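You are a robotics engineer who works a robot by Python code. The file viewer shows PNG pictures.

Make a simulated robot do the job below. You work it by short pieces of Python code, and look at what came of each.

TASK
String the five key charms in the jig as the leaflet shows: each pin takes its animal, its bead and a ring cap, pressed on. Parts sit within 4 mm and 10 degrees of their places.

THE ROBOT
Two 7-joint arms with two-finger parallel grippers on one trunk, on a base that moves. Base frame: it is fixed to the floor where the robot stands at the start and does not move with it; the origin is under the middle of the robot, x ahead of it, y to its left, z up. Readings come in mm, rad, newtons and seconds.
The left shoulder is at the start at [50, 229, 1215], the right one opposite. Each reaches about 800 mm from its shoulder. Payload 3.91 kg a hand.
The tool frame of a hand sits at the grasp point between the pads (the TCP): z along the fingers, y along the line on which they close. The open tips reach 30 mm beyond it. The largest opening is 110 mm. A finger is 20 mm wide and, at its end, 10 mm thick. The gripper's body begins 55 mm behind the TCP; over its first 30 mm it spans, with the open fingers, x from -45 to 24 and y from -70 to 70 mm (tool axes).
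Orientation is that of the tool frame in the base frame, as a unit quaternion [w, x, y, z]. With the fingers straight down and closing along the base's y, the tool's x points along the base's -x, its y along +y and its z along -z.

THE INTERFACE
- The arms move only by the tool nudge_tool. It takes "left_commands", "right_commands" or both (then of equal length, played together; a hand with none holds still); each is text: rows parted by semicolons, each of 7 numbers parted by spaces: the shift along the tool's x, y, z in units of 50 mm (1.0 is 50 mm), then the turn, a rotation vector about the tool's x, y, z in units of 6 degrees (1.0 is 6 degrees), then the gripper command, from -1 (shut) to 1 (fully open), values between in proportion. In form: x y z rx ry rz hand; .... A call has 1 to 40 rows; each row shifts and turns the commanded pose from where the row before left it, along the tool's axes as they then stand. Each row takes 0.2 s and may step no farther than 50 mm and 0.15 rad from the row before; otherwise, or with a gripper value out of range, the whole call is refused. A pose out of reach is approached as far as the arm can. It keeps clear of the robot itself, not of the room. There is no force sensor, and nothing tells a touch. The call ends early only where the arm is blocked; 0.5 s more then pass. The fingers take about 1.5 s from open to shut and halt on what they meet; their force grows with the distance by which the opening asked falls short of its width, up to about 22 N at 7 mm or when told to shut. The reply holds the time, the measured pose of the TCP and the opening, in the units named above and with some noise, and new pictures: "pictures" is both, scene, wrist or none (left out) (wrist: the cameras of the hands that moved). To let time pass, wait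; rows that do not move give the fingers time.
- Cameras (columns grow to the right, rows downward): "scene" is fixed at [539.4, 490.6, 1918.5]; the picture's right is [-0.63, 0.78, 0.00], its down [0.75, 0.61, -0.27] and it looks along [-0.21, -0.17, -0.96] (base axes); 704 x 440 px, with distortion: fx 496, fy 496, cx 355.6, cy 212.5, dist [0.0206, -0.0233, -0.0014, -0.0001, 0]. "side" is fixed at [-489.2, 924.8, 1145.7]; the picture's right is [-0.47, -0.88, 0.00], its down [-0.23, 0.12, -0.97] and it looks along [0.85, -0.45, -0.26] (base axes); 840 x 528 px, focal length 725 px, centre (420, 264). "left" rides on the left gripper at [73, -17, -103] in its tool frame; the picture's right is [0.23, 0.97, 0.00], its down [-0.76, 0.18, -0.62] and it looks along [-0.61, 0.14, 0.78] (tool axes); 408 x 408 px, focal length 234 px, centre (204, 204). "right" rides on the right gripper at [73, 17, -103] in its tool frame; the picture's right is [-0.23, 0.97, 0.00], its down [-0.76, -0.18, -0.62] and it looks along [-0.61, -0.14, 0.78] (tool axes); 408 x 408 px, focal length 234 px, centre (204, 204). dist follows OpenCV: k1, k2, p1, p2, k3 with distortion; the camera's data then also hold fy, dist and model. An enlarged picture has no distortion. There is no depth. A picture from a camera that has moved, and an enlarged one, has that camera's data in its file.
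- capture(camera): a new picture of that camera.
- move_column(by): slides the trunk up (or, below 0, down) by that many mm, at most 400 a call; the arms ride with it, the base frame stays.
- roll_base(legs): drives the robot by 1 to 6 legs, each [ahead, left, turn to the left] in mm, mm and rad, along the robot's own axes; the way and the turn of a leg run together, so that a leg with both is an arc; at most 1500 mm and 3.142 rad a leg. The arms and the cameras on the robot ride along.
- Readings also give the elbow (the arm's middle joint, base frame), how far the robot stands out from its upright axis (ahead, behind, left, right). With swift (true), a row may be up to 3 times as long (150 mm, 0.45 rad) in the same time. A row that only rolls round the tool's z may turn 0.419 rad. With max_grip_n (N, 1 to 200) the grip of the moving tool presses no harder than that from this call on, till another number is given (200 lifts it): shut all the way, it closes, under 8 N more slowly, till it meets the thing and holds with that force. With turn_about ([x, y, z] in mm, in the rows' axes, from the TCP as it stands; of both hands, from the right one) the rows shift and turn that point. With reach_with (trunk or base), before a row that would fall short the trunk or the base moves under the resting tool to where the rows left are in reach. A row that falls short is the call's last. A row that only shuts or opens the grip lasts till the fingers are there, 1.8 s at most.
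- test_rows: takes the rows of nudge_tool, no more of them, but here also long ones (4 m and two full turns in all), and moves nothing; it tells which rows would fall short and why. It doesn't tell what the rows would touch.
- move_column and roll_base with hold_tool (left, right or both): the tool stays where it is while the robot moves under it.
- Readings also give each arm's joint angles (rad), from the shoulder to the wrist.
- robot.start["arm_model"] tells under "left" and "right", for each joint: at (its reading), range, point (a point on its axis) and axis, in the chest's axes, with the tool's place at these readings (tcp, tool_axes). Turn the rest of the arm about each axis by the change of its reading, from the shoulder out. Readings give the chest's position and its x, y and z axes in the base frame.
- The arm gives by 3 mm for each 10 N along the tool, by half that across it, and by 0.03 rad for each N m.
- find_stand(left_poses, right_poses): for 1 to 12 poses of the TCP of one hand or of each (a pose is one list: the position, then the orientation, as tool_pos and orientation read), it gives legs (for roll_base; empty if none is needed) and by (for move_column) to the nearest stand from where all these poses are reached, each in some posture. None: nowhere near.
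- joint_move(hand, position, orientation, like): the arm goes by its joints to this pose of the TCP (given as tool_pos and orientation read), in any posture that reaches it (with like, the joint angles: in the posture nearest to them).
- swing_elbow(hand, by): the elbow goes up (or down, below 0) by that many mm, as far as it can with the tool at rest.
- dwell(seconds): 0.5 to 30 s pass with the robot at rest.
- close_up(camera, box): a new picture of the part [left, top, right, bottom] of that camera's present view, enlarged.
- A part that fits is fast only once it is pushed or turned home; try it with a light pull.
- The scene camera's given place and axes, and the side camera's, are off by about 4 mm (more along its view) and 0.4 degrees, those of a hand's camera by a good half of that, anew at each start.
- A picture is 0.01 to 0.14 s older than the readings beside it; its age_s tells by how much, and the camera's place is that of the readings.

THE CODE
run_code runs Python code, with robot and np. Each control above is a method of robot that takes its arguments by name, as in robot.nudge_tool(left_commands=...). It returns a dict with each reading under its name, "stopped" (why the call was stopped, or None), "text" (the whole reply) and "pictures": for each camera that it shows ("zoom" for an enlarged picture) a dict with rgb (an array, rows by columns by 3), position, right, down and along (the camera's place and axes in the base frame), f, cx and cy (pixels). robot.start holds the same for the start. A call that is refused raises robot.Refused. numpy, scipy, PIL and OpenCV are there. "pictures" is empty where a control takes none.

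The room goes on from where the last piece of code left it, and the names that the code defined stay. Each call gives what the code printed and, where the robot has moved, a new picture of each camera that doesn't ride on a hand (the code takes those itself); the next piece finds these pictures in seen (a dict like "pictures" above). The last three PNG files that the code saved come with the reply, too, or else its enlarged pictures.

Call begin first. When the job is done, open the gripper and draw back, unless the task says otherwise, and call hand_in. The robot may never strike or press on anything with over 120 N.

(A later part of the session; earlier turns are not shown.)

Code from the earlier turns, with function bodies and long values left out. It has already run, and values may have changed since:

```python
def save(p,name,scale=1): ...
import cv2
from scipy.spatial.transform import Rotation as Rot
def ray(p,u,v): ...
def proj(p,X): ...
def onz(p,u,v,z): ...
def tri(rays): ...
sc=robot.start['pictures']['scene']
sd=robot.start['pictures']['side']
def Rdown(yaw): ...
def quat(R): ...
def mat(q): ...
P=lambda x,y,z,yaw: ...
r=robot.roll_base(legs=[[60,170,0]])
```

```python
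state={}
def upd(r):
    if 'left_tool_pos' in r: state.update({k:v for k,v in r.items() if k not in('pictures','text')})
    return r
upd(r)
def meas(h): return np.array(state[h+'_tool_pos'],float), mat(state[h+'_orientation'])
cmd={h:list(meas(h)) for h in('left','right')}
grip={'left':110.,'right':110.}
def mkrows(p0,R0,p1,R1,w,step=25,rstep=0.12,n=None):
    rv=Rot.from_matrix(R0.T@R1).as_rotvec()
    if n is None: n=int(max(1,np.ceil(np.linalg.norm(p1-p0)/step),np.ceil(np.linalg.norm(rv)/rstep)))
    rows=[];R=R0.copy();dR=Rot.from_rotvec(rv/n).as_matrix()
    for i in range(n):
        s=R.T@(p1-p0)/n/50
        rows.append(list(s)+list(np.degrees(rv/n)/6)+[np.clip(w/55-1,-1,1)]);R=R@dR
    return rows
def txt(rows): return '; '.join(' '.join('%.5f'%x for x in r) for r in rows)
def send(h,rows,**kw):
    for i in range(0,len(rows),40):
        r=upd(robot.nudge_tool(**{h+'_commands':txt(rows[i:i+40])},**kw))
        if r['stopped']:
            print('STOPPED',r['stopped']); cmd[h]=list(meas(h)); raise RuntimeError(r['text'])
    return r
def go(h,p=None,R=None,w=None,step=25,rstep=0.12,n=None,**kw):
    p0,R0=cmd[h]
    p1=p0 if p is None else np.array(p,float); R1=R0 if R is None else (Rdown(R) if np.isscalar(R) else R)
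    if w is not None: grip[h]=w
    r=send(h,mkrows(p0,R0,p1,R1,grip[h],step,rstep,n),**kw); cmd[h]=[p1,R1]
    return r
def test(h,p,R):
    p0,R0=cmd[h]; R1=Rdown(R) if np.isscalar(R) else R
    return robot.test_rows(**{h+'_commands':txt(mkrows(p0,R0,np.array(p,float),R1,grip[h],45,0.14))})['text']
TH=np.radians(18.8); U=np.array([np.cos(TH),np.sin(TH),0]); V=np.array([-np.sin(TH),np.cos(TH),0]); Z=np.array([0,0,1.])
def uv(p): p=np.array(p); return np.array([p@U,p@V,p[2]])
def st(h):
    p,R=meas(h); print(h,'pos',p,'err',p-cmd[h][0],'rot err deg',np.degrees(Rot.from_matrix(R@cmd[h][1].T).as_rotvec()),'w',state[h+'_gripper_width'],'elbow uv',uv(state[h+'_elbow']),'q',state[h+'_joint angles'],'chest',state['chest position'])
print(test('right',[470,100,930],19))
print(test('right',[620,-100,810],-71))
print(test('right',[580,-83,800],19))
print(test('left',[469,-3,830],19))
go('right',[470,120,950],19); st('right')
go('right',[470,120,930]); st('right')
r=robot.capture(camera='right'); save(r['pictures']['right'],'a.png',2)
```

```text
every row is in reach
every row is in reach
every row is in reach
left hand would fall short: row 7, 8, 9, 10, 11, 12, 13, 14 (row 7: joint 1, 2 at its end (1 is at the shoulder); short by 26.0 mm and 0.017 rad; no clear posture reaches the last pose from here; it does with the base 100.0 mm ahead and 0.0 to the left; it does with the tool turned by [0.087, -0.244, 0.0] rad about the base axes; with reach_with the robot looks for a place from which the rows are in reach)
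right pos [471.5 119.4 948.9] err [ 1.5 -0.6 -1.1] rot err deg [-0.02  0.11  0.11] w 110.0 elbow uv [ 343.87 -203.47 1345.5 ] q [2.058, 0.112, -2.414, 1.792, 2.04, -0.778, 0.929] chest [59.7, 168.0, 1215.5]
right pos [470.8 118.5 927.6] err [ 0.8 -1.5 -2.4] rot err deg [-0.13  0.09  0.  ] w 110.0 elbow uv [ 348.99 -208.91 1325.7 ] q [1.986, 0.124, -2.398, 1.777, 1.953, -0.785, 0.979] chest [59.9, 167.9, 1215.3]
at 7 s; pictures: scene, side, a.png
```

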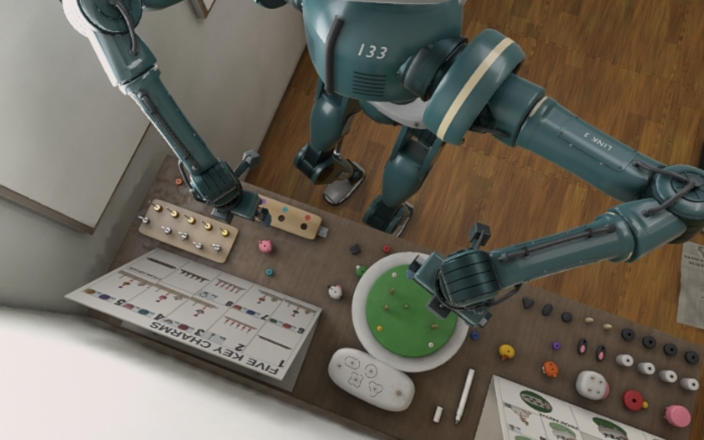

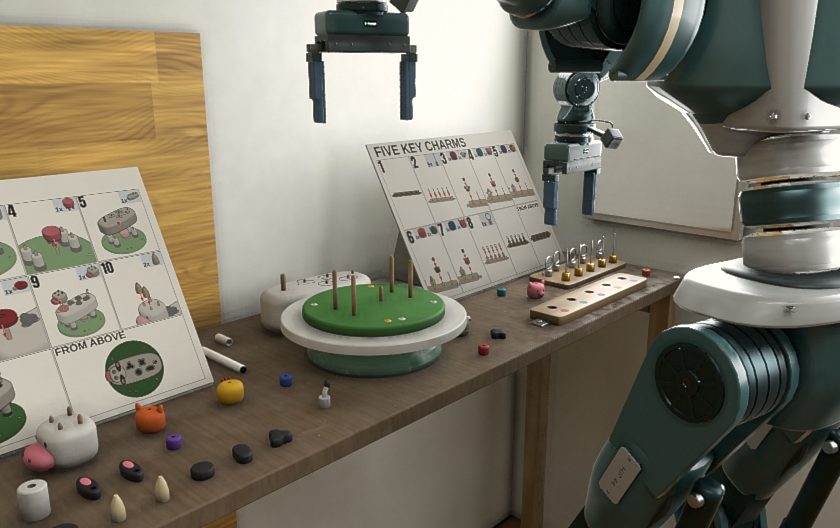

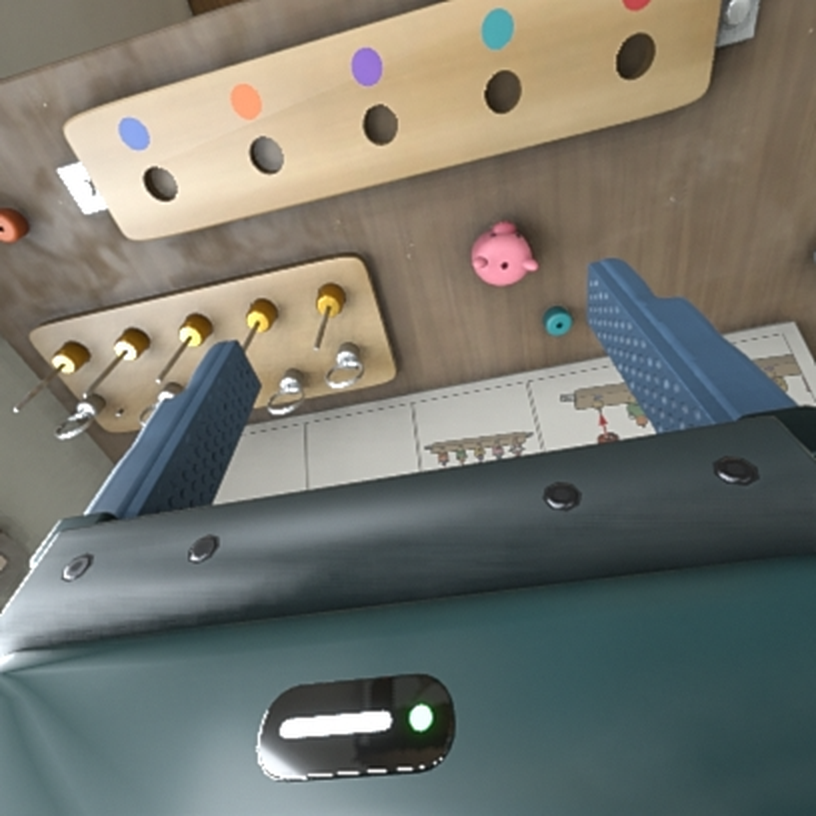

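```python
for i in range(2):
    upd(robot.dwell(seconds=1)); st('right')
for i in range(3):
    go('right'); st('right')
for d in [(1,0,0),(1,0,0),(-0.5,0,0),(-0.5,0,0),(0,1,0),(0,-0.5,0),(0,0,1),(0,0,-0.5),(0,0,-5),(0,0,-5),(0,0,10)]:
    p0=meas('right')[0]; go('right',cmd['right'][0]+d); print(d,meas('right')[0]-p0,meas('right')[0]-cmd['right'][0],state['time'])
```

```text
right pos [470.7 118.5 927.8] err [ 0.7 -1.5 -2.2] rot err deg [-0.13  0.09  0.  ] w 110.0 elbow uv [ 348.99 -208.91 1325.7 ] q [1.988, 0.124, -2.398, 1.778, 1.953, -0.785, 0.979] chest [59.8, 167.9, 1215.3]
right pos [470.6 118.5 927.7] err [ 0.6 -1.5 -2.3] rot err deg [-0.13  0.09  0.  ] w 110.0 elbow uv [ 348.99 -208.91 1325.7 ] q [1.988, 0.124, -2.398, 1.778, 1.953, -0.785, 0.979] chest [59.8, 167.9, 1215.3]
right pos [470.6 118.5 927.7] err [ 0.6 -1.5 -2.3] rot err deg [-0.13  0.09  0.  ] w 110.0 elbow uv [ 348.99 -208.91 1325.7 ] q [1.988, 0.124, -2.398, 1.778, 1.953, -0.785, 0.979] chest [59.8, 167.9, 1215.3]
right pos [470.6 118.5 927.7] err [ 0.6 -1.5 -2.3] rot err deg [-0.13  0.09  0.  ] w 110.0 elbow uv [ 348.99 -208.91 1325.7 ] q [1.988, 0.124, -2.398, 1.778, 1.953, -0.785, 0.979] chest [59.8, 167.9, 1215.3]
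right pos [470.6 118.5 927.7] err [ 0.6 -1.5 -2.3] rot err deg [-0.13  0.09  0.  ] w 110.0 elbow uv [ 348.99 -208.91 1325.7 ] q [1.988, 0.124, -2.398, 1.778, 1.953, -0.785, 0.979] chest [59.8, 167.9, 1215.3]
(1, 0, 0) [1.2 1.9 0.4] [ 0.8  0.4 -1.9] 10.1
(1, 0, 0) [ 2.4 -0.5  0.4] [ 2.2 -0.1 -1.5] 10.7
(-0.5, 0, 0) [-2.6  0.7  1.6] [0.1 0.6 0.1] 11.3
(-0.5, 0, 0) [ 0.3 -0.7 -0.1] [ 0.9 -0.1  0. ] 11.9
(0, 1, 0) [ 0.3  0.4 -0.2] [ 1.2 -0.7 -0.2] 12.4
(0, -0.5, 0) [-1.2 -1.1 -0.6] [ 0.  -1.3 -0.8] 13.0
(0, 0, 1) [-0.1  1.   1.8] [-0.1 -0.3  0. ] 13.6
(0, 0, -0.5) [-0.1  0.1  0.3] [-0.2 -0.2  0.8] 13.9
(0, 0, -5) [-0.2 -0.4 -6.9] [-0.4 -0.6 -1.1] 14.5
(0, 0, -5) [ 0.7  0.5 -4.6] [ 0.3 -0.1 -0.7] 15.0
(0, 0, 10) [-0.8 -0.3 10.8] [-0.5 -0.4  0.1] 15.6
at 16 s; pictures: scene, side
```

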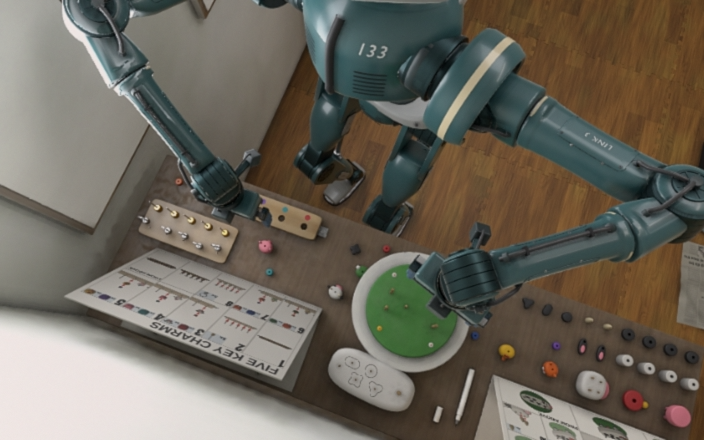

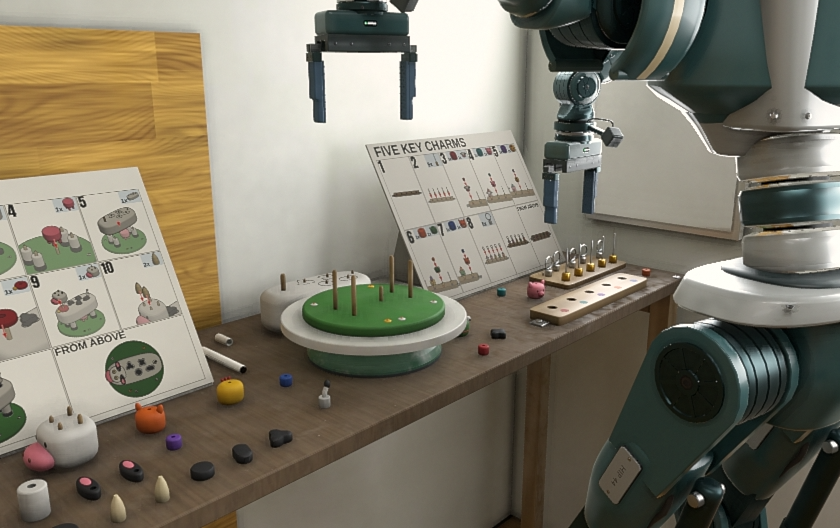

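```python
import os,glob
def cap(h): return robot.capture(camera=h)['pictures'][h]
def zoomat(h,p,X,half=34):
    c=proj(p,X); W=p['rgb'].shape[1]; H=p['rgb'].shape[0]; hx=half*W/H
    l=int(round(np.clip(c[0]-hx,0,W-2*hx))); t=int(round(np.clip(c[1]-half,0,H-2*half)))
    return robot.close_up(camera=h,box=[l,t,int(l+2*hx),t+2*half])['pictures']['zoom']
def onz_many(p,pts,z):
    pts=np.asarray(pts,float)
    d=p['along'][None]+((pts[:,0]-p['cx'])/p['f'])[:,None]*p['right']+((pts[:,1]-p['cy'])/p['f'])[:,None]*p['down']
    return p['position']+d*((z-p['position'][2])/d[:,2])[:,None]
def circfit(P):
    P=np.asarray(P)[:,:2]; m=P.mean(0); Q=P-m; keep=np.ones(len(Q),bool)
    for it in range(4):
        A=np.c_[2*Q[keep],np.ones(keep.sum())]; s=np.linalg.lstsq(A,(Q[keep]**2).sum(1),rcond=None)[0]
        r=np.sqrt(s[2]+s[0]**2+s[1]**2); e=np.linalg.norm(Q-s[:2],axis=1)-r
        keep=np.abs(e)<max(2.5*np.std(e[keep]),0.05)
    return m+s[:2],r,np.std(e)
def blob(z,X,rad):
    # colour blob around predicted X -> contour
    im=cv2.GaussianBlur(z['rgb'],(0,0),1.0); lab=cv2.cvtColor(im,cv2.COLOR_RGB2LAB).astype(float)
    c=proj(z,X); rp=rad*z['f']/np.linalg.norm(X-z['position'])
    H,W=lab.shape[:2]; yy,xx=np.mgrid[:H,:W]; d=np.hypot(xx-c[0],yy-c[1])
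    if not(0<c[0]<W and 0<c[1]<H): return None
    fg=np.median(lab[d<0.3*rp],0); bg=np.median(lab[(d>1.45*rp)&(d<1.7*rp)],0)
    if np.linalg.norm(fg-bg)<12: return None
    t=(lab-bg)@(fg-bg)/((fg-bg)@(fg-bg))
    m=((t>0.5)&(np.linalg.norm(lab-fg,axis=2)<0.75*np.linalg.norm(fg-bg))).astype(np.uint8)
    n,L=cv2.connectedComponents(m); k=L[int(c[1]),int(c[0])]
    if k==0: return None
    cs,_=cv2.findContours((L==k).astype(np.uint8),cv2.RETR_EXTERNAL,cv2.CHAIN_APPROX_NONE)
    return max(cs,key=len)[:,0,:].astype(float)+0.5
dots=[np.array([373.3,207.6,776.5])+i/4*np.array([73.9,-217.6,0]) for i in range(5)]
def seedots(h,D=None,rad=7):
    D=dots if D is None else D
    p=cap(h); out={}
    for i,X in enumerate(D):
        c=proj(p,X)
        if (X-p['position'])@p['along']<0 or not(14<c[0]<394 and 14<c[1]<215): continue
        z=zoomat(h,p,X); ct=blob(z,X,rad)
        if ct is None or len(ct)<30: continue
        cc,r,s=circfit(onz_many(z,ct,X[2]))
        if s>0.25 or abs(r-rad)>1.5: continue
        out[i]=(np.array([*cc,X[2]]),r,s)
    return p,out
go('right',[440,100,900],19)
for k in range(10):
    go('right',cmd['right'][0]+[0,0,0.05*(-1)**k] )
    p,o=seedots('right'); print(meas('right')[0]-cmd['right'][0],{i:(v[0][:2],round(v[1],2)) for i,v in o.items() if i in(1,2,3)})
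save(p,'a.png')
```

```text
[ 0.   -0.9   0.05] {1: (array([390.26, 148.09]), np.float64(6.87)), 2: (array([408.81,  93.77]), np.float64(6.83)), 3: (array([427.31,  39.51]), np.float64(6.81))}
[ 0.  -0.9  0. ] {1: (array([390.46, 148.26]), np.float64(6.88)), 2: (array([409.05,  93.81]), np.float64(6.84)), 3: (array([427.57,  39.43]), np.float64(6.83))}
[-0.1  -0.8  -0.05] {1: (array([390.49, 148.2 ]), np.float64(6.88)), 2: (array([409.07,  93.76]), np.float64(6.85)), 3: (array([427.61,  39.39]), np.float64(6.84))}
[-0.1 -0.8  0. ] {1: (array([390.53, 148.24]), np.float64(6.88)), 2: (array([409.12,  93.77]), np.float64(6.85)), 3: (array([427.67,  39.38]), np.float64(6.84))}
[-0.1  -0.8   0.05] {1: (array([390.52, 148.22]), np.float64(6.88)), 2: (array([409.11,  93.76]), np.float64(6.85)), 3: (array([427.65,  39.37]), np.float64(6.83))}
[-0.1 -0.8  0.1] {1: (array([390.51, 148.24]), np.float64(6.88)), 2: (array([409.1 ,  93.78]), np.float64(6.85)), 3: (array([427.63,  39.39]), np.float64(6.84))}
[-0.1  -0.9   0.05] {1: (array([390.51, 148.25]), np.float64(6.88)), 2: (array([409.1 ,  93.79]), np.float64(6.85)), 3: (array([427.65,  39.4 ]), np.float64(6.84))}
[1.3 0.5 0.5] {1: (array([391.55, 148.1 ]), np.float64(6.85)), 2: (array([409.98,  93.85]), np.float64(6.81)), 3: (array([428.34,  39.67]), np.float64(6.8))}
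[ 0.3   0.2  -0.65] {1: (array([390.74, 147.88]), np.float64(6.85)), 2: (array([409.24,  93.62]), np.float64(6.82)), 3: (array([427.7 ,  39.39]), np.float64(6.81))}
[ 0.8 -0.6 -1.5] {1: (array([391.32, 148.8 ]), np.float64(6.88)), 2: (array([409.83,  94.38]), np.float64(6.84)), 3: (array([428.29,  40.02]), np.float64(6.82))}
at 20 s; pictures: scene, side, a.png
```

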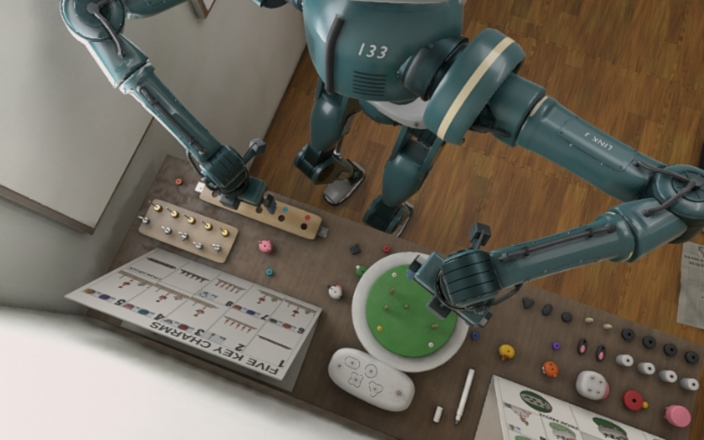

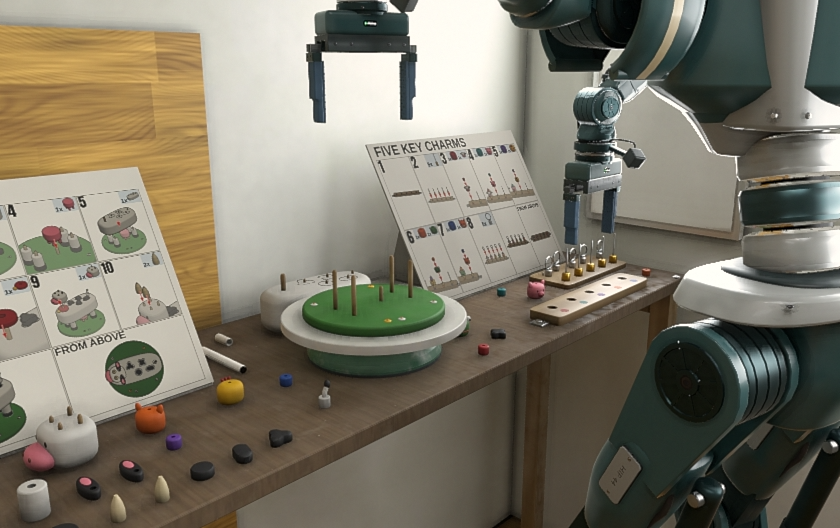

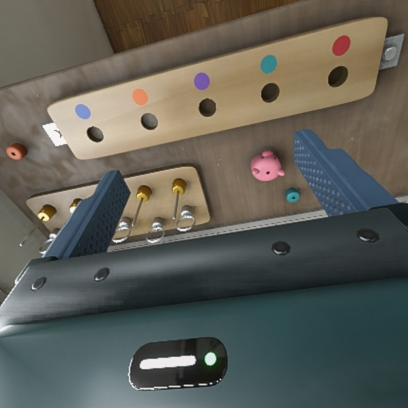

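```python
def camT(p): return np.array(p['position'],float), np.c_[p['right'],p['down'],p['along']]
mount={}
s0=robot.start
def given_mount(h):
    p=cap(h); t,R=meas(h); c,C=camT(p); return R.T@(c-t), R.T@C
for h in('left','right'):
    for k in range(1): 
        m=given_mount(h); print(h,m[0],np.round(m[1].T,4).tolist()); mount[h]=m
def withpose(p,t,R,m):
    q=dict(p); C=R@m[1]; q['position']=t+R@m[0]; q['right'],q['down'],q['along']=C[:,0],C[:,1],C[:,2]; return q
def cmdpic(h,p): return withpose(p,*cmd[h],mount[h])
def seedots2(h,D=None,rad=7):
    D=dots if D is None else D
    p=cmdpic(h,cap(h)); out={}
    for i,X in enumerate(D):
        c=proj(p,X)
        if (X-p['position'])@p['along']<0 or not(14<c[0]<394 and 14<c[1]<215): continue
        z=cmdpic(h,zoomat(h,p,X)); ct=blob(z,X,rad)
        if ct is None or len(ct)<30: continue
        cc,r,s=circfit(onz_many(z,ct,X[2]))
        if s>0.25 or abs(r-rad)>1.5: continue
        Y=np.array([*cc,X[2]]); d=Y-z['position']; 
        out[i]=(Y,r,np.array([d@z['right'],d@z['down']])/(d@z['along']))
    return p,out
dots=[np.array([371.95,202.6,776.5])+i/4*np.array([74.3,-217.6,0]) for i in range(5)]
for d in [(0,0,0),(1,0,0),(1,0,0),(-0.5,0,0),(-0.5,0,0),(0,1,0),(0,-0.5,0),(0,0,1),(0,0,-0.5),(0,0,-5),(0,0,-5),(0,0,10),(10,0,0),(-10,0,0),(0,10,0),(0,-10,0)]:
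    go('right',cmd['right'][0]+d); p,o=seedots2('right'); upd(robot.dwell(seconds=0.5)); p,o2=seedots2('right')
    print(d,meas('right')[0]-cmd['right'][0],o[2][0][:2],o2[2][0][:2],o2[1][0][:2]-o2[3][0][:2])
```

```text
left [  72.6  -17.3 -103.5] [[0.229, 0.9735, 0.0001], [-0.7623, 0.1793, -0.6218], [-0.6054, 0.1423, 0.7831]]
right [  72.05   16.73 -103.66] [[-0.2278, 0.9737, -0.0018], [-0.7626, -0.1796, -0.6215], [-0.6054, -0.1401, 0.7834]]
(0, 0, 0) [ 0.7 -0.6 -1.4] [410.37  95.21] [410.31  95.23] [-37.1  109.48]
(1, 0, 0) [-0.3  1.   0.2] [410.84  94.88] [410.29  94.58] [-36.94 108.99]
(1, 0, 0) [0.2 0.  0.4] [410.32  94.68] [409.94  94.71] [-36.95 109.  ]
(-0.5, 0, 0) [ 1.2  0.4 -0.4] [409.46  94.76] [409.61  94.78] [-37.13 109.49]
(-0.5, 0, 0) [ 1.7  0.5 -0.3] [409.16  94.75] [409.15  94.74] [-37.1  109.49]
(0, 1, 0) [ 0.8  0.2 -0.6] [409.39  95.36] [409.81  94.96] [-37.1  109.49]
(0, -0.5, 0) [ 0.9  0.7 -0.5] [409.82  94.45] [409.77  94.46] [-37.09 109.49]
(0, 0, 1) [ 2.3  0.4 -0.4] [409.89  94.48] [409.76  94.47] [-37.1  109.47]
(0, 0, -0.5) [2.3 0.3 0.1] [409.64  94.48] [409.66  94.48] [-37.03 109.24]
(0, 0, -5) [1.  0.  0.2] [409.26  94.53] [409.48  94.45] [-36.84 108.77]
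(0, 0, -5) [-0.1  0.   1.6] [410.4   95.04] [410.18  94.77] [-36.89 108.9 ]
(0, 0, 10) [-0.3 -0.4  1.6] [411.04  95.31] [410.92  95.42] [-36.88 108.81]
(10, 0, 0) [ 0.7 -1.2  2.9] [410.05  95.61] [409.99  95.68] [-36.91 108.8 ]
(-10, 0, 0) [-0.3 -0.7 -0.1] [410.34  95.51] [410.59  95.42] [-37.04 109.32]
(0, 10, 0) [-0.7  0.9  0.2] [411.45  94.47] [411.15  94.51] [-37.01 109.28]
(0, -10, 0) [ 0.8 -0.7  0.4] [410.28  94.89] [410.51  94.98] [-37.02 109.2 ]
at 36 s; pictures: scene, side, 351_zoom.png, 352_zoom.png, 353_zoom.png
```

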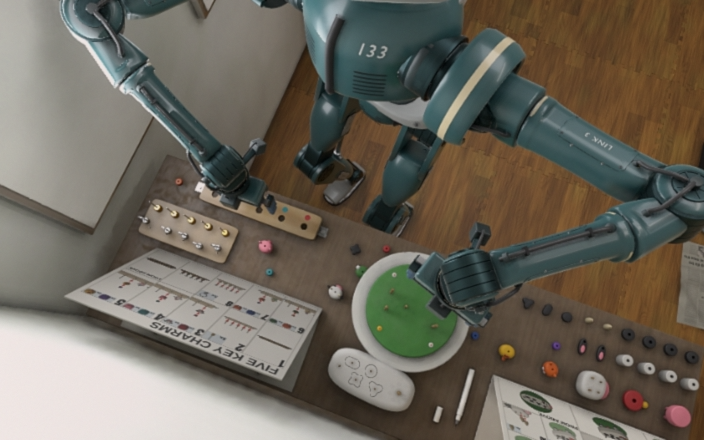

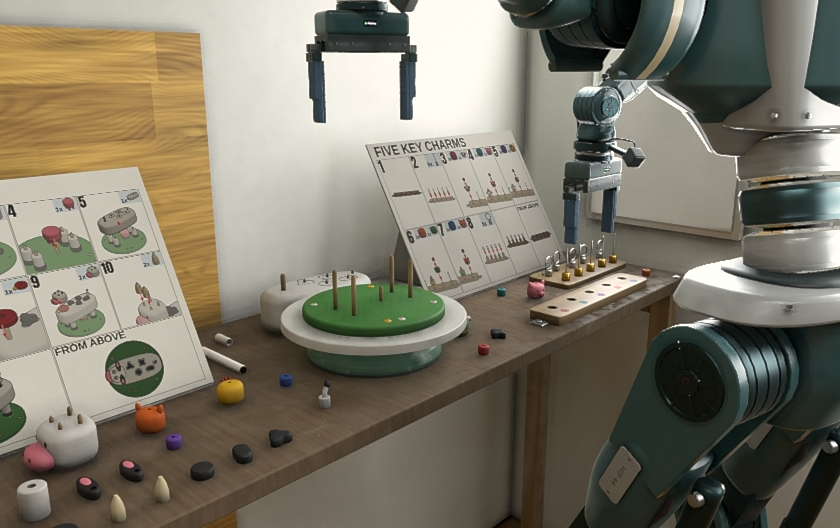

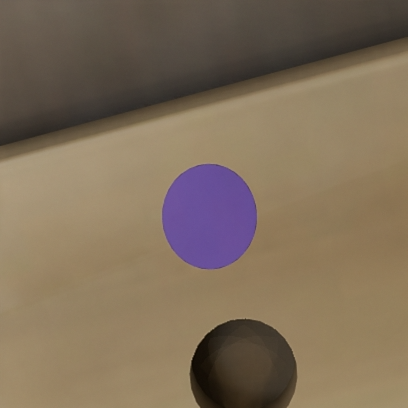

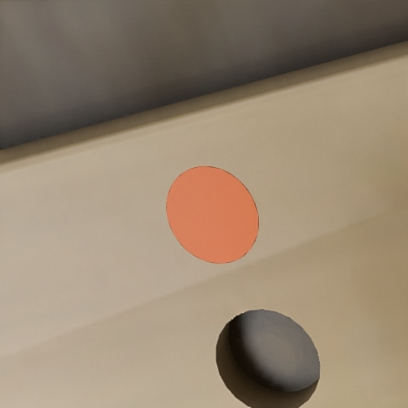

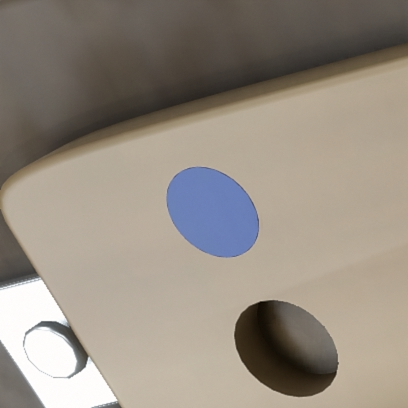

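```python
holes=[d+U*22.5 for d in dots]
def tilt(yaw,a=0,b=0): return Rdown(yaw)@Rot.from_rotvec(np.radians([a,b,0])).as_matrix()
def settle(t=0.6): return upd(robot.dwell(seconds=t))
cal={'left':[],'right':[]}
def collect(h):
    settle()
    p,o=seedots2(h); pm=cap(h)
    # measured tool pose through the camera data
    c,C=camT(pm); Rm=C@mount[h][1].T; tm=c-Rm@mount[h][0]
    cal[h].append(dict(tc=cmd[h][0].copy(),Rc=cmd[h][1].copy(),tm=tm,Rm=Rm,obs={i:v[2] for i,v in o.items()}))
    return len(o)
c0=dots[2]
poses=[(19,0,0,30,0,890),(19,0,0,10,40,930),(19,0,0,20,-40,960),(-20,0,0,20,0,900),(-50,0,0,10,0,900),(-71,0,0,10,-20,920),(-100,0,0,0,-10,900),(-40,0,-15,20,0,900),(19,0,-20,20,0,890),(19,0,20,40,0,900),(19,20,0,20,0,915),(19,-20,0,20,0,915),(55,0,0,20,0,900),(85,0,0,10,20,900),(109,0,0,10,20,920),(60,0,15,20,0,900),(19,0,0,0,0,870)]
for yaw,a,b,du,dv,z in poses:
    p=c0+U*du+V*dv; p[2]=z; R=tilt(yaw,a,b)
    t=test('right',p,R)
    if 'every row' not in t: print(yaw,a,b,t); continue
    go('right',p,R); n=collect('right'); print(yaw,a,b,n,meas('right')[0]-cmd['right'][0],uv(state['right_elbow']))
save(cap('right'),'a.png')
```

```text
19 0 0 5 [-0.1  -0.57  0.9 ] [ 340.1  -265.15 1254.6 ]
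19 0 0 5 [ 0.82 -0.69  0.2 ] [ 348.37 -246.73 1281.8 ]
19 0 0 0 [-0.92  9.62 -0.7 ] [ 301.24 -297.98 1298.6 ]
-20 0 0 3 [-0.33 -0.75 -1.1 ] [ 338.16 -266.18 1263.9 ]
-50 0 0 4 [ 0.03  0.28 -1.2 ] [ 334.99 -267.74 1262.3 ]
-71 0 0 4 [ 1.89  0.61 -0.8 ] [ 318.04 -287.74 1275.8 ]
STOPPED stopped in row 3 (right hand): the arm was blocked; the commanded pose is now the measured one
Traceback (most recent call last):
  File "code13", line 18, in <module>
    go('right',p,R); n=collect('right'); print(yaw,a,b,n,meas('right')[0]-cmd['right'][0],uv(state['right_elbow']))
    ~~^^^^^^^^^^^^^
  File "code9", line 28, in go
    r=send(h,mkrows(p0,R0,p1,R1,grip[h],step,rstep,n),**kw); cmd[h]=[p1,R1]
  File "code9", line 22, in send
    print('STOPPED',r['stopped']); cmd[h]=list(meas(h)); raise RuntimeError(r['text'])
                                                         ^^^^^^^^^^^^^^^^^^^^^^^^^^^^^
RuntimeError: time: 47.6
left_tool_pos: [376.7, 545.3, 1114.1]
left_orientation: [0.001, 0.0, 1.0, -0.002]
left_gripper_width: 110.2
left_joint angles: [0.082, 1.796, 0.112, 2.176, 1.868, -1.6, 0.613]
left_elbow: [124.9, 701.0, 1287.0]
right_tool_pos: [412.6, 90.1, 911.4]
right_orientation: [-0.005, 0.655, 0.756, -0.001]
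right_gripper_width: 110.0
right_joint angles: [1.681, 0.45, -2.091, 2.018, 1.461, -1.096, 2.993]
right_elbow: [396.2, -179.5, 1240.0]
right joints allow a turn about the tool's z of: [0.0, -5.934]
trunk travel left (down, up): [-436.0, 67.0]
robot x, y, heading: [57.9, 167.4, 0.001]
stands out: [424.0, 295.0, 603.0, 413.0]
chest position: [56.9, 170.9, 1215.0]
chest axes: [[1.0, -0.0001, 0.0028], [0.0001, 1.0, -0.0031], [-0.0028, 0.0031, 1.0]]
stopped in row 3 (right hand): the arm was blocked; the commanded pose is now the measured one
at 48 s; pictures: scene, side, 408_zoom.png, 409_zoom.png, 410_zoom.png
```

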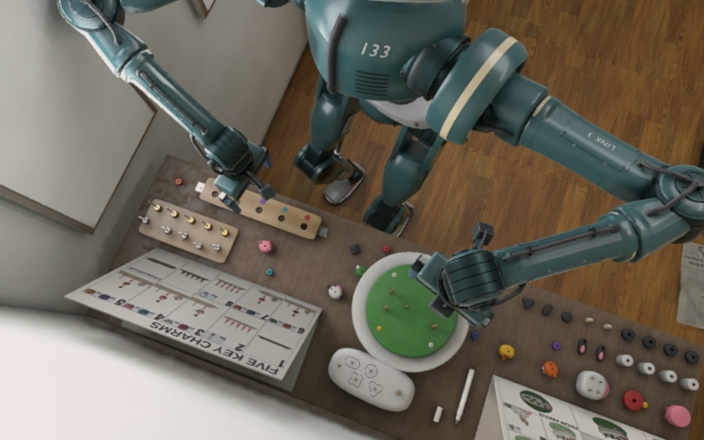

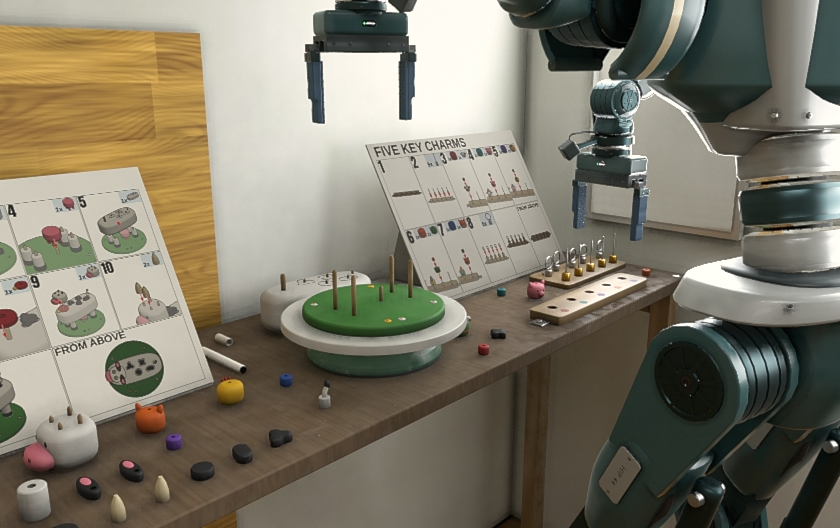

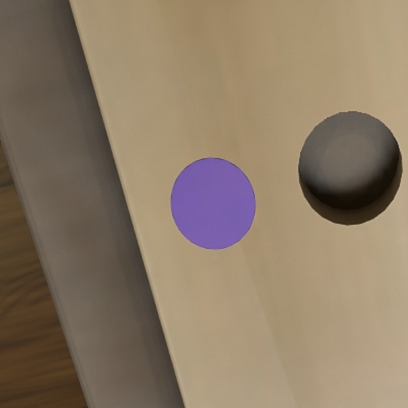

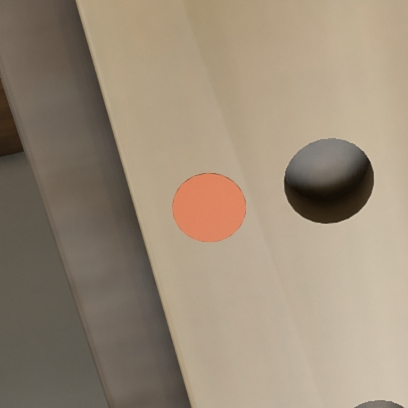

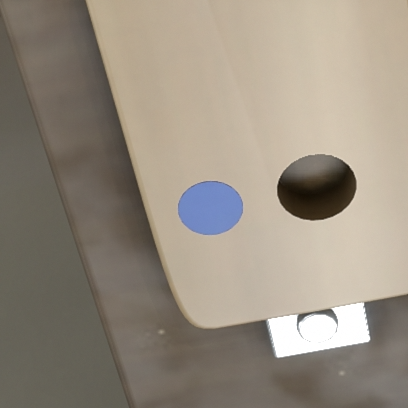

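```python
go('right',cmd['right'][0]+V*50,-60); st('right')
r=upd(robot.swing_elbow(hand='right',by=80)); print(r['text']); st('right')
r=robot.close_up(camera='scene',box=[0,0,260,240]); save(r['pictures']['zoom'],'a.png')
```

```text
right pos [398.3 135.9 911.5] err [ 1.81 -1.53  0.1 ] rot err deg [0.11 0.2  0.25] w 110.0 elbow uv [ 343.59 -258.62 1234.4 ] q [1.66, 0.297, -2.053, 1.981, 1.466, -1.117, 2.73] chest [60.1, 168.1, 1217.1]
time: 50.0
left_tool_pos: [379.4, 541.3, 1113.1]
left_orientation: [0.0, 0.0, 1.0, 0.0]
left_gripper_width: 110.2
left_joint angles: [0.082, 1.796, 0.108, 2.176, 1.864, -1.599, 0.613]
left_elbow: [124.3, 697.0, 1289.2]
right_tool_pos: [398.6, 135.4, 911.3]
right_orientation: [-0.002, 0.499, 0.866, 0.002]
right_gripper_width: 110.0
right_joint angles: [1.944, 0.089, -2.353, 1.979, 1.695, -0.754, 2.728]
right_elbow: [401.9, -73.3, 1316.7]
trunk travel left (down, up): [-436.0, 67.0]
robot x, y, heading: [58.2, 167.1, 0.001]
stands out: [406.0, 295.0, 600.0, 311.0]
chest position: [60.2, 167.8, 1217.6]
chest axes: [[1.0, -0.0001, -0.0001], [0.0001, 1.0, 0.0003], [0.0001, -0.0003, 1.0]]
right pos [398.6 135.4 911.3] err [ 2.11 -2.03 -0.1 ] rot err deg [0.31 0.08 0.1 ] w 110.0 elbow uv [ 356.84 -198.91 1316.7 ] q [1.944, 0.089, -2.353, 1.979, 1.695, -0.754, 2.728] chest [60.2, 167.8, 1217.6]
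at 50 s; pictures: scene, side, a.png
```

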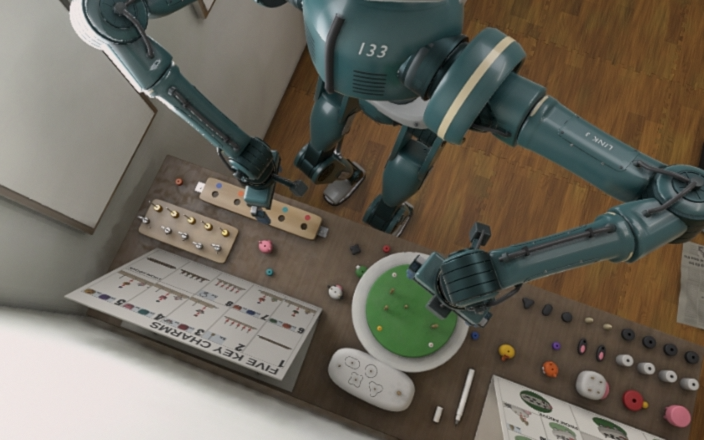

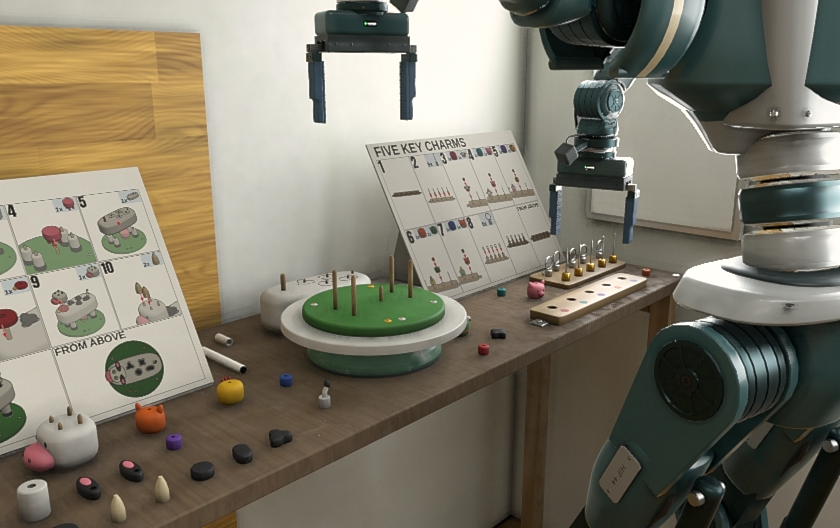

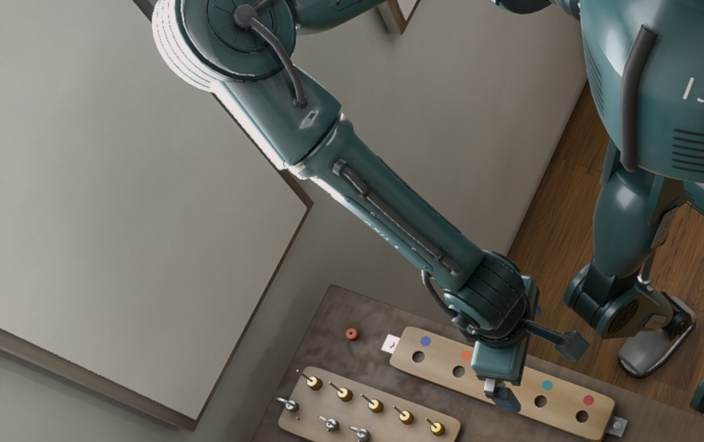

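```python
go('right',[400,150,1000],0); st('right')
r=upd(robot.roll_base(legs=[[-21,125,0],[0,0,float(TH)]])); print(r['text'])
settle(1)
for h in cmd: cmd[h]=list(meas(h))
print(uv(cmd['right'][0]),uv(cmd['left'][0]),uv(state['chest position']),uv(state['right_elbow']))
```

```text
right pos [402.2 146.7 997.8] err [ 2.2 -3.3 -2.2] rot err deg [0.11 0.11 0.11] w 110.0 elbow uv [ 332.26 -229.84 1343.1 ] q [2.042, 0.215, -2.121, 2.019, 1.854, -1.0, 1.59] chest [60.4, 168.5, 1216.0]
time: 55.1
left_tool_pos: [227.0, 749.0, 1113.5]
left_orientation: [0.0, -0.16, 0.987, 0.0]
left_gripper_width: 110.2
left_joint angles: [0.084, 1.798, 0.112, 2.176, 1.868, -1.6, 0.613]
left_elbow: [-68.3, 818.7, 1290.7]
right_tool_pos: [369.9, 381.3, 999.1]
right_orientation: [-0.002, -0.158, 0.988, 0.002]
right_gripper_width: 110.0
right_joint angles: [2.04, 0.213, -2.121, 2.018, 1.854, -1.0, 1.593]
right_elbow: [436.9, 131.4, 1344.9]
trunk travel left (down, up): [-436.0, 67.0]
robot x, y, heading: [39.5, 291.8, 0.315]
stands out: [398.0, 295.0, 600.0, 344.0]
chest position: [39.6, 293.5, 1216.0]
chest axes: [[0.9494, 0.3139, -0.0002], [-0.3139, 0.9494, 0.0003], [0.0003, -0.0002, 1.0]]
[472.86 242.13 999.2 ] [ 455.89  636.33 1113.4 ] [ 131.85  265.37 1216.  ] [ 455.94  -16.41 1344.9 ]
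at 56 s; pictures: scene, side
```

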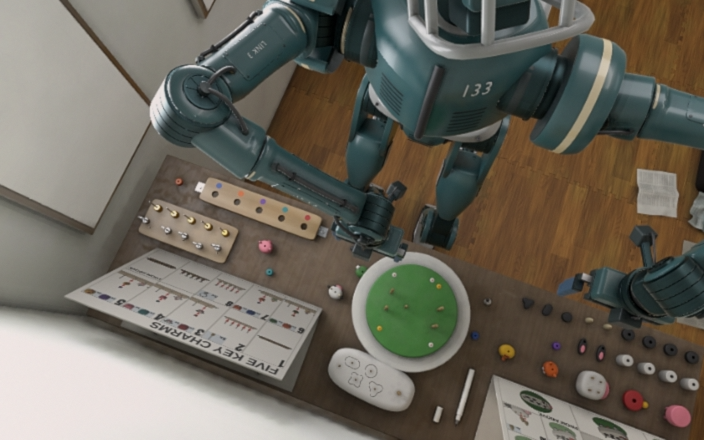

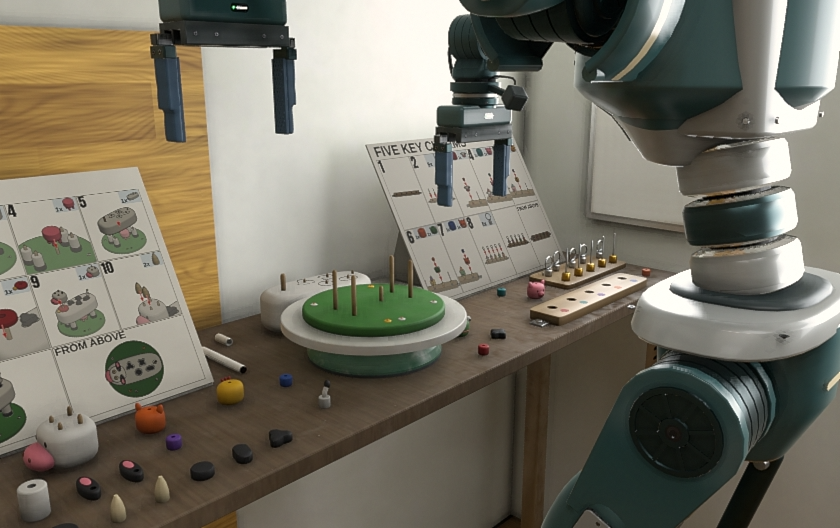

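```python
_go=go
def go(h,p=None,R=None,w=None,step=25,rstep=0.12,n=None,**kw):
    p0,R0=cmd[h]
    p1=p0 if p is None else np.array(p,float); R1=R0 if R is None else (Rdown(R) if np.isscalar(R) else R)
    k=1
    if h=='right' and min(p0@V,p1@V)<0: k=int(max(1,np.ceil(np.linalg.norm(p1-p0)/70)))
    rv=Rot.from_matrix(R0.T@R1).as_rotvec()
    for i in range(1,k+1):
        r=_go(h,p0+(p1-p0)*i/k,R0@Rot.from_rotvec(rv*i/k).as_matrix(),w,step,rstep,n,**kw)
        ev=np.array(state['right_elbow'])@V
        if ev<-262: raise RuntimeError('elbow near wall %.0f'%ev)
    return r
def W(u,v,z): return U*u+V*v+Z*z
cal['right']=[]
go('right',W(450,0,980),19); st('right')
poses=[(19,0,0,30,0,890),(19,0,0,10,40,930),(19,0,0,20,-40,960),(-20,0,0,20,0,900),(-50,0,0,10,0,900),(-30,0,-15,20,0,900),(19,0,-20,20,0,890),(19,0,20,40,0,900),(19,20,0,20,0,915),(19,-20,0,20,0,915),(55,0,0,20,0,900),(85,0,0,10,20,900),(109,0,0,10,20,920),(130,0,0,10,20,900),(60,0,15,20,0,900),(19,0,0,0,0,870),(19,0,0,20,0,850)]
for yaw,a,b,du,dv,z in poses:
    p=c0+U*du+V*dv; p[2]=z; R=tilt(yaw,a,b)
    t=test('right',p,R)
    if 'every row' not in t: print(yaw,a,b,t); continue
    go('right',p,R); n=collect('right'); print(yaw,a,b,n,meas('right')[0]-cmd['right'][0],uv(state['right_elbow']),state['right_joint angles'][6])
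save(cap('right'),'a.png')
```

```text
right pos [425.2 144.4 979. ] err [-0.79 -0.62 -1.  ] rot err deg [-0.09 -0.13  0.11] w 110.0 elbow uv [ 301.7  -246.06 1253.7 ] q [1.963, 1.192, -2.189, 2.335, 1.499, -1.293, 1.094] chest [39.6, 293.9, 1214.4]
19 0 0 5 [ 0.1  -1.47  0.4 ] [ 281.21 -256.3  1211.5 ] 0.981
19 0 0 5 [ 0.02 -0.69 -0.7 ] [ 290.57 -250.82 1215.4 ] 1.138
Traceback (most recent call last):
  File "code16", line 21, in <module>
    go('right',p,R); n=collect('right'); print(yaw,a,b,n,meas('right')[0]-cmd['right'][0],uv(state['right_elbow']),state['right_joint angles'][6])
    ~~^^^^^^^^^^^^^
  File "code16", line 11, in go
    if ev<-262: raise RuntimeError('elbow near wall %.0f'%ev)
                ^^^^^^^^^^^^^^^^^^^^^^^^^^^^^^^^^^^^^^^^^^^^^
RuntimeError: elbow near wall -267
at 65 s; pictures: scene, side, 444_zoom.png, 445_zoom.png, 446_zoom.png
```

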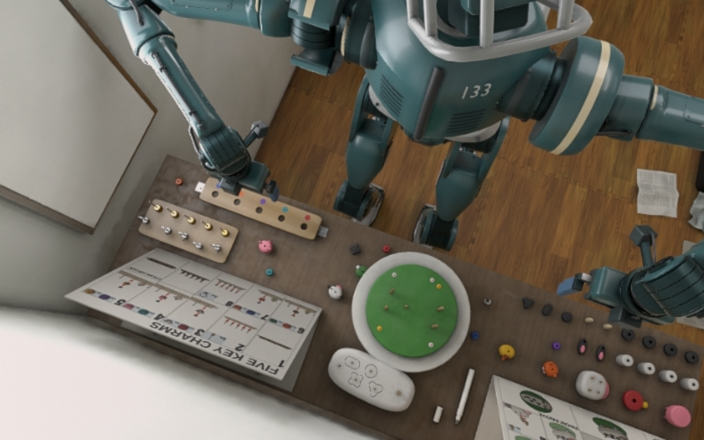

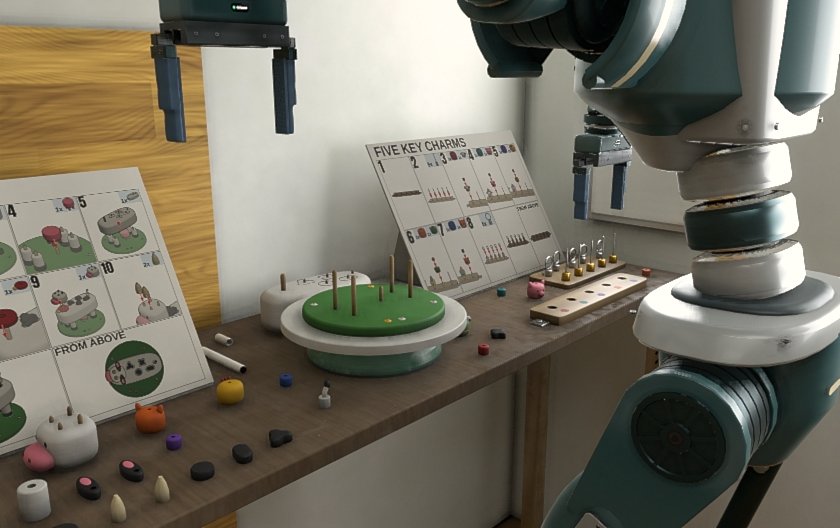

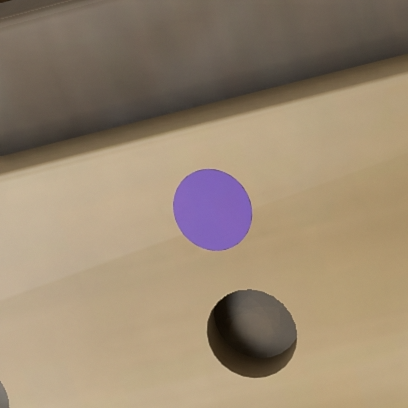

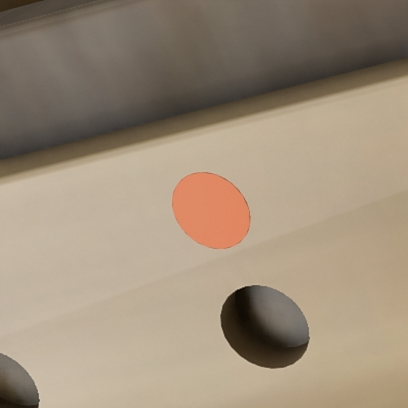

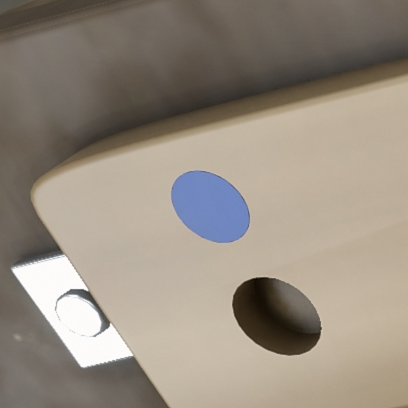

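```python
def base_move(legs):
    c0_=np.array(state['chest position']); A0=np.array(state['chest axes']).T
    r=upd(robot.roll_base(legs=legs)); settle(1.0)
    if r['stopped']: print('BASE',r['stopped'])
    c1=np.array(state['chest position']); A1=np.array(state['chest axes']).T
    dyaw=np.arctan2(A1[1,0],A1[0,0])-np.arctan2(A0[1,0],A0[0,0]); D=Rot.from_rotvec([0,0,dyaw]).as_matrix()
    for h in cmd:
        p=c1+D@(cmd[h][0]-c0_); p[2]=cmd[h][0][2]; cmd[h]=[p,D@cmd[h][1]]
    print('chest uv',uv(c1),'heading',np.degrees(np.arctan2(A1[1,0],A1[0,0])))
base_move([[0,25,0]]); st('right')
cal['right']=[]
for yaw,a,b,du,dv,z in poses:
    p=c0+U*du+V*dv; p[2]=z; R=tilt(yaw,a,b)
    t=test('right',p,R)
    if 'every row' not in t: print(yaw,a,b,t); continue
    go('right',p,R); n=collect('right'); print(yaw,a,b,n,meas('right')[0]-cmd['right'][0],uv(state['right_elbow']),state['right_joint angles'][6])
save(cap('right'),'a.png')
```

```text
chest uv [ 132.41  288.73 1210.2 ] heading 18.318987628752698
right pos [415.3 122.  944.5] err [-2.28  1.   -0.5 ] rot err deg [-0.09 -0.13  0.12] w 110.0 elbow uv [ 248.99 -244.8  1217.9 ] q [1.812, 1.391, -2.138, 2.342, 1.367, -1.307, 0.953] chest [32.3, 316.0, 1210.2]
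19 0 0 5 [-3.2  -0.97  0.3 ] [ 255.48 -239.72 1208.3 ] 0.885
19 0 0 5 [-1.48  0.01  0.4 ] [ 264.1  -241.07 1213.3 ] 1.038
19 0 0 5 [-3.12  1.42  0.3 ] [ 192.89 -250.74 1207.8 ] 0.677
-20 0 0 3 [-2.13  1.45 -1.  ] [ 246.59 -244.09 1203.4 ] 1.56
-50 0 0 4 [-2.97  2.58  0.2 ] [ 232.97 -242.83 1199.7 ] 2.096
-30 0 -15 3 [-4.13 -0.55  0.1 ] [ 256.11 -239.41 1205.  ] 2.03
19 0 -20 4 [-3.03  1.35  0.2 ] [ 197.83 -249.88 1200.3 ] 1.126
19 0 20 5 [-1.57  1.11  0.4 ] [ 313.66 -220.86 1205.7 ] 0.709
19 20 0 4 [-2.13  1.55 -0.4 ] [ 308.62 -222.63 1210.5 ] 1.196
19 -20 0 5 [-2.33  1.35 -0.6 ] [ 199.64 -247.65 1209.8 ] 0.461
55 0 0 4 [-2.23  0.15  1.4 ] [ 244.32 -243.63 1206.6 ] 0.258
85 0 0 4 [-2.82  0.64 -0.3 ] [ 252.68 -241.09 1207.2 ] -0.171
109 0 0 3 [-3.92  1.04 -0.1 ] [ 250.91 -242.28 1211.1 ] -0.607
130 0 0 4 [-3.62  0.74 -0.8 ] [ 260.09 -239.81 1209.9 ] -0.946
60 0 15 4 [-3.43  2.05 -1.3 ] [ 303.21 -227.98 1203.6 ] 0.244
19 0 0 5 [-4.5 -0.5  0.6] [ 239.51 -244.74 1199.4 ] 0.925
19 0 0 5 [-2.63 -0.55  0.6 ] [ 256.72 -238.56 1182.7 ] 0.904
at 103 s; pictures: scene, side, a.png
```

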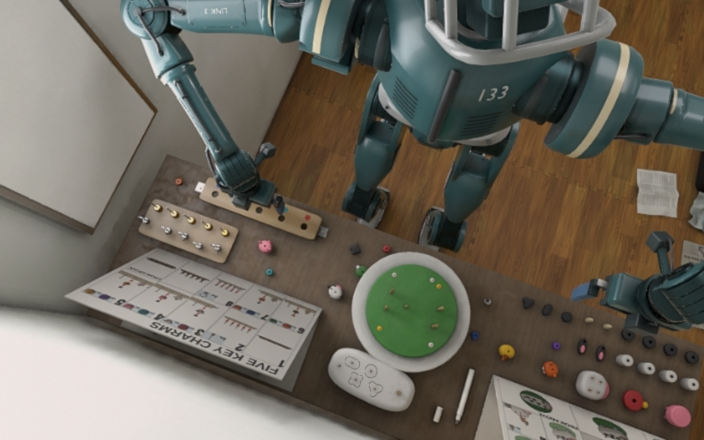

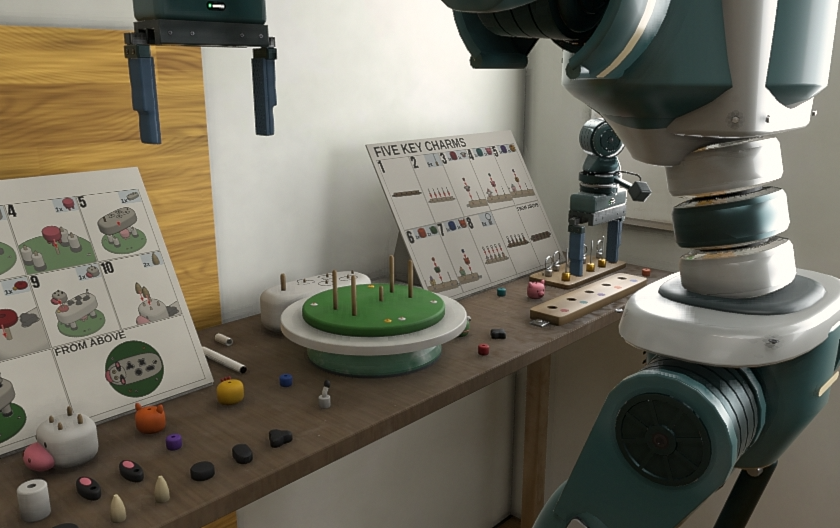

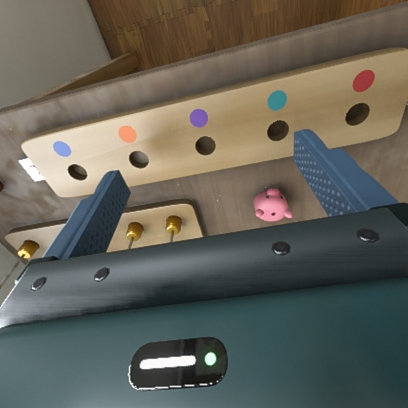

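```python
from scipy.optimize import least_squares
def rv(x): return Rot.from_rotvec(x).as_matrix()
def bundle(h):
    D=cal[h]; m0=mount[h]; n=len(D)
    off=np.mean([d['tm']-d['tc'] for d in D],0); roff=np.mean([Rot.from_matrix(d['Rm']@d['Rc'].T).as_rotvec() for d in D],0)
    print('off',off,np.std([d['tm']-d['tc'] for d in D],0),'roff',np.degrees(roff),np.degrees(np.std([Rot.from_matrix(d['Rm']@d['Rc'].T).as_rotvec() for d in D],0)))
    def unpack(x):
        m=(m0[0]+x[:3],rv(x[3:6]/200)@m0[1]); P=[x[6:9]+(i-2)*np.array([x[9],x[10],0]) for i in range(5)]
        return m,P
    def res(x):
        m,P=unpack(x); r=[]
        for k,d in enumerate(D):
            e=x[11+6*k:17+6*k]; t=0.5*(d['tc']+off+d['tm'])+e[:3]
            R=rv(e[3:]/200)@rv(0.5*(Rot.from_matrix(d['Rm']@d['Rc'].T).as_rotvec()+roff))@d['Rc']
            c=t+R@m[0]; C=R@m[1]
            for i,o in d['obs'].items():
                q=C.T@(P[i]-c); r+=list((q[:2]/q[2]-o)/0.0003)
            r+=list(e[:3]/0.5)+list(e[3:]/200/0.0015)
        return np.array(r+list(x[:3]/3)+list(x[3:6]/200/0.006))
    x0=np.r_[np.zeros(6),dots[2],(dots[4]-dots[0])[:2]/4,np.zeros(6*n)]
    s=least_squares(res,x0); cov=np.linalg.inv(s.jac.T@s.jac)
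    print('cost',2*s.cost,len(s.fun)-len(x0)); print(s.x[:11],np.sqrt(np.diag(cov))[:11]); print(s.x[11:].reshape(-1,6).std(0))
    return unpack(s.x),off,roff
(mR,PD),offR,roffR=bundle('right'); print(mR[0],np.array(PD),np.linalg.norm(PD[1]-PD[0]),np.degrees(np.arctan2(*(PD[0]-PD[4])[1::-1]))-90)
```

```text
off [-2.9  -0.52 -0.68] [0.79 1.17 0.66] roff [-0.18 -0.24  0.1 ] [0.14 0.13 0.13]
cost 42.17893088641751 139
[ -0.11  -0.53  -1.47   0.4    0.18  -0.15 411.01  92.48 775.95  18.72 -54.88] [0.41 0.29 0.83 0.12 0.23 0.56 0.19 0.2  0.86 0.17 0.25]
[0.29 0.4  0.39 0.15 0.06 0.18]
[  71.94   16.2  -105.13] [[373.56 202.25 775.95]
 [392.29 147.37 775.95]
 [411.01  92.48 775.95]
 [429.73  37.6  775.95]
 [448.46 -17.29 775.95]] 57.98990147766922 18.836622254682396
at 103 s; pictures: none, as the robot has not moved
```

```python
mount_given=dict(mount); mount['right']=mR; dots=[np.array(p) for p in PD]
cmd['right'][0]=cmd['right'][0]+offR; cmd['right'][1]=rv(roffR)@cmd['right'][1]
YAW=18.84
go('right',W(440,-30,880),YAW)
def toolpic(h,p): return withpose(p,np.zeros(3),np.eye(3),mount[h])
def mark(z,pts,col=(255,0,0),scale=2,img=None):
    im=cv2.resize(z['rgb'],None,fx=scale,fy=scale,interpolation=cv2.INTER_CUBIC) if img is None else img
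    for X in pts:
        c=proj(z,X)*scale-0.5
        cv2.drawMarker(im,(int(round(c[0])),int(round(c[1]))),col,cv2.MARKER_CROSS,11,1)
    return im
ims=[]
for w in (0,30):
    go('right',w=w); settle(1); print(state['right_gripper_width']); ww=state['right_gripper_width']
    p=toolpic('right',cap('right')); z=toolpic('right',zoomat('right',p,np.array([0,0,22.]),44))
    ims.append(mark(z,[(x,s*ww/2,zz) for x in(-10,10) for s in(-1,1) for zz in (30,20)]))
save(np.hstack(ims),'a.png')
```

```text
0.0
29.9
at 109 s; pictures: scene, side, a.png
```

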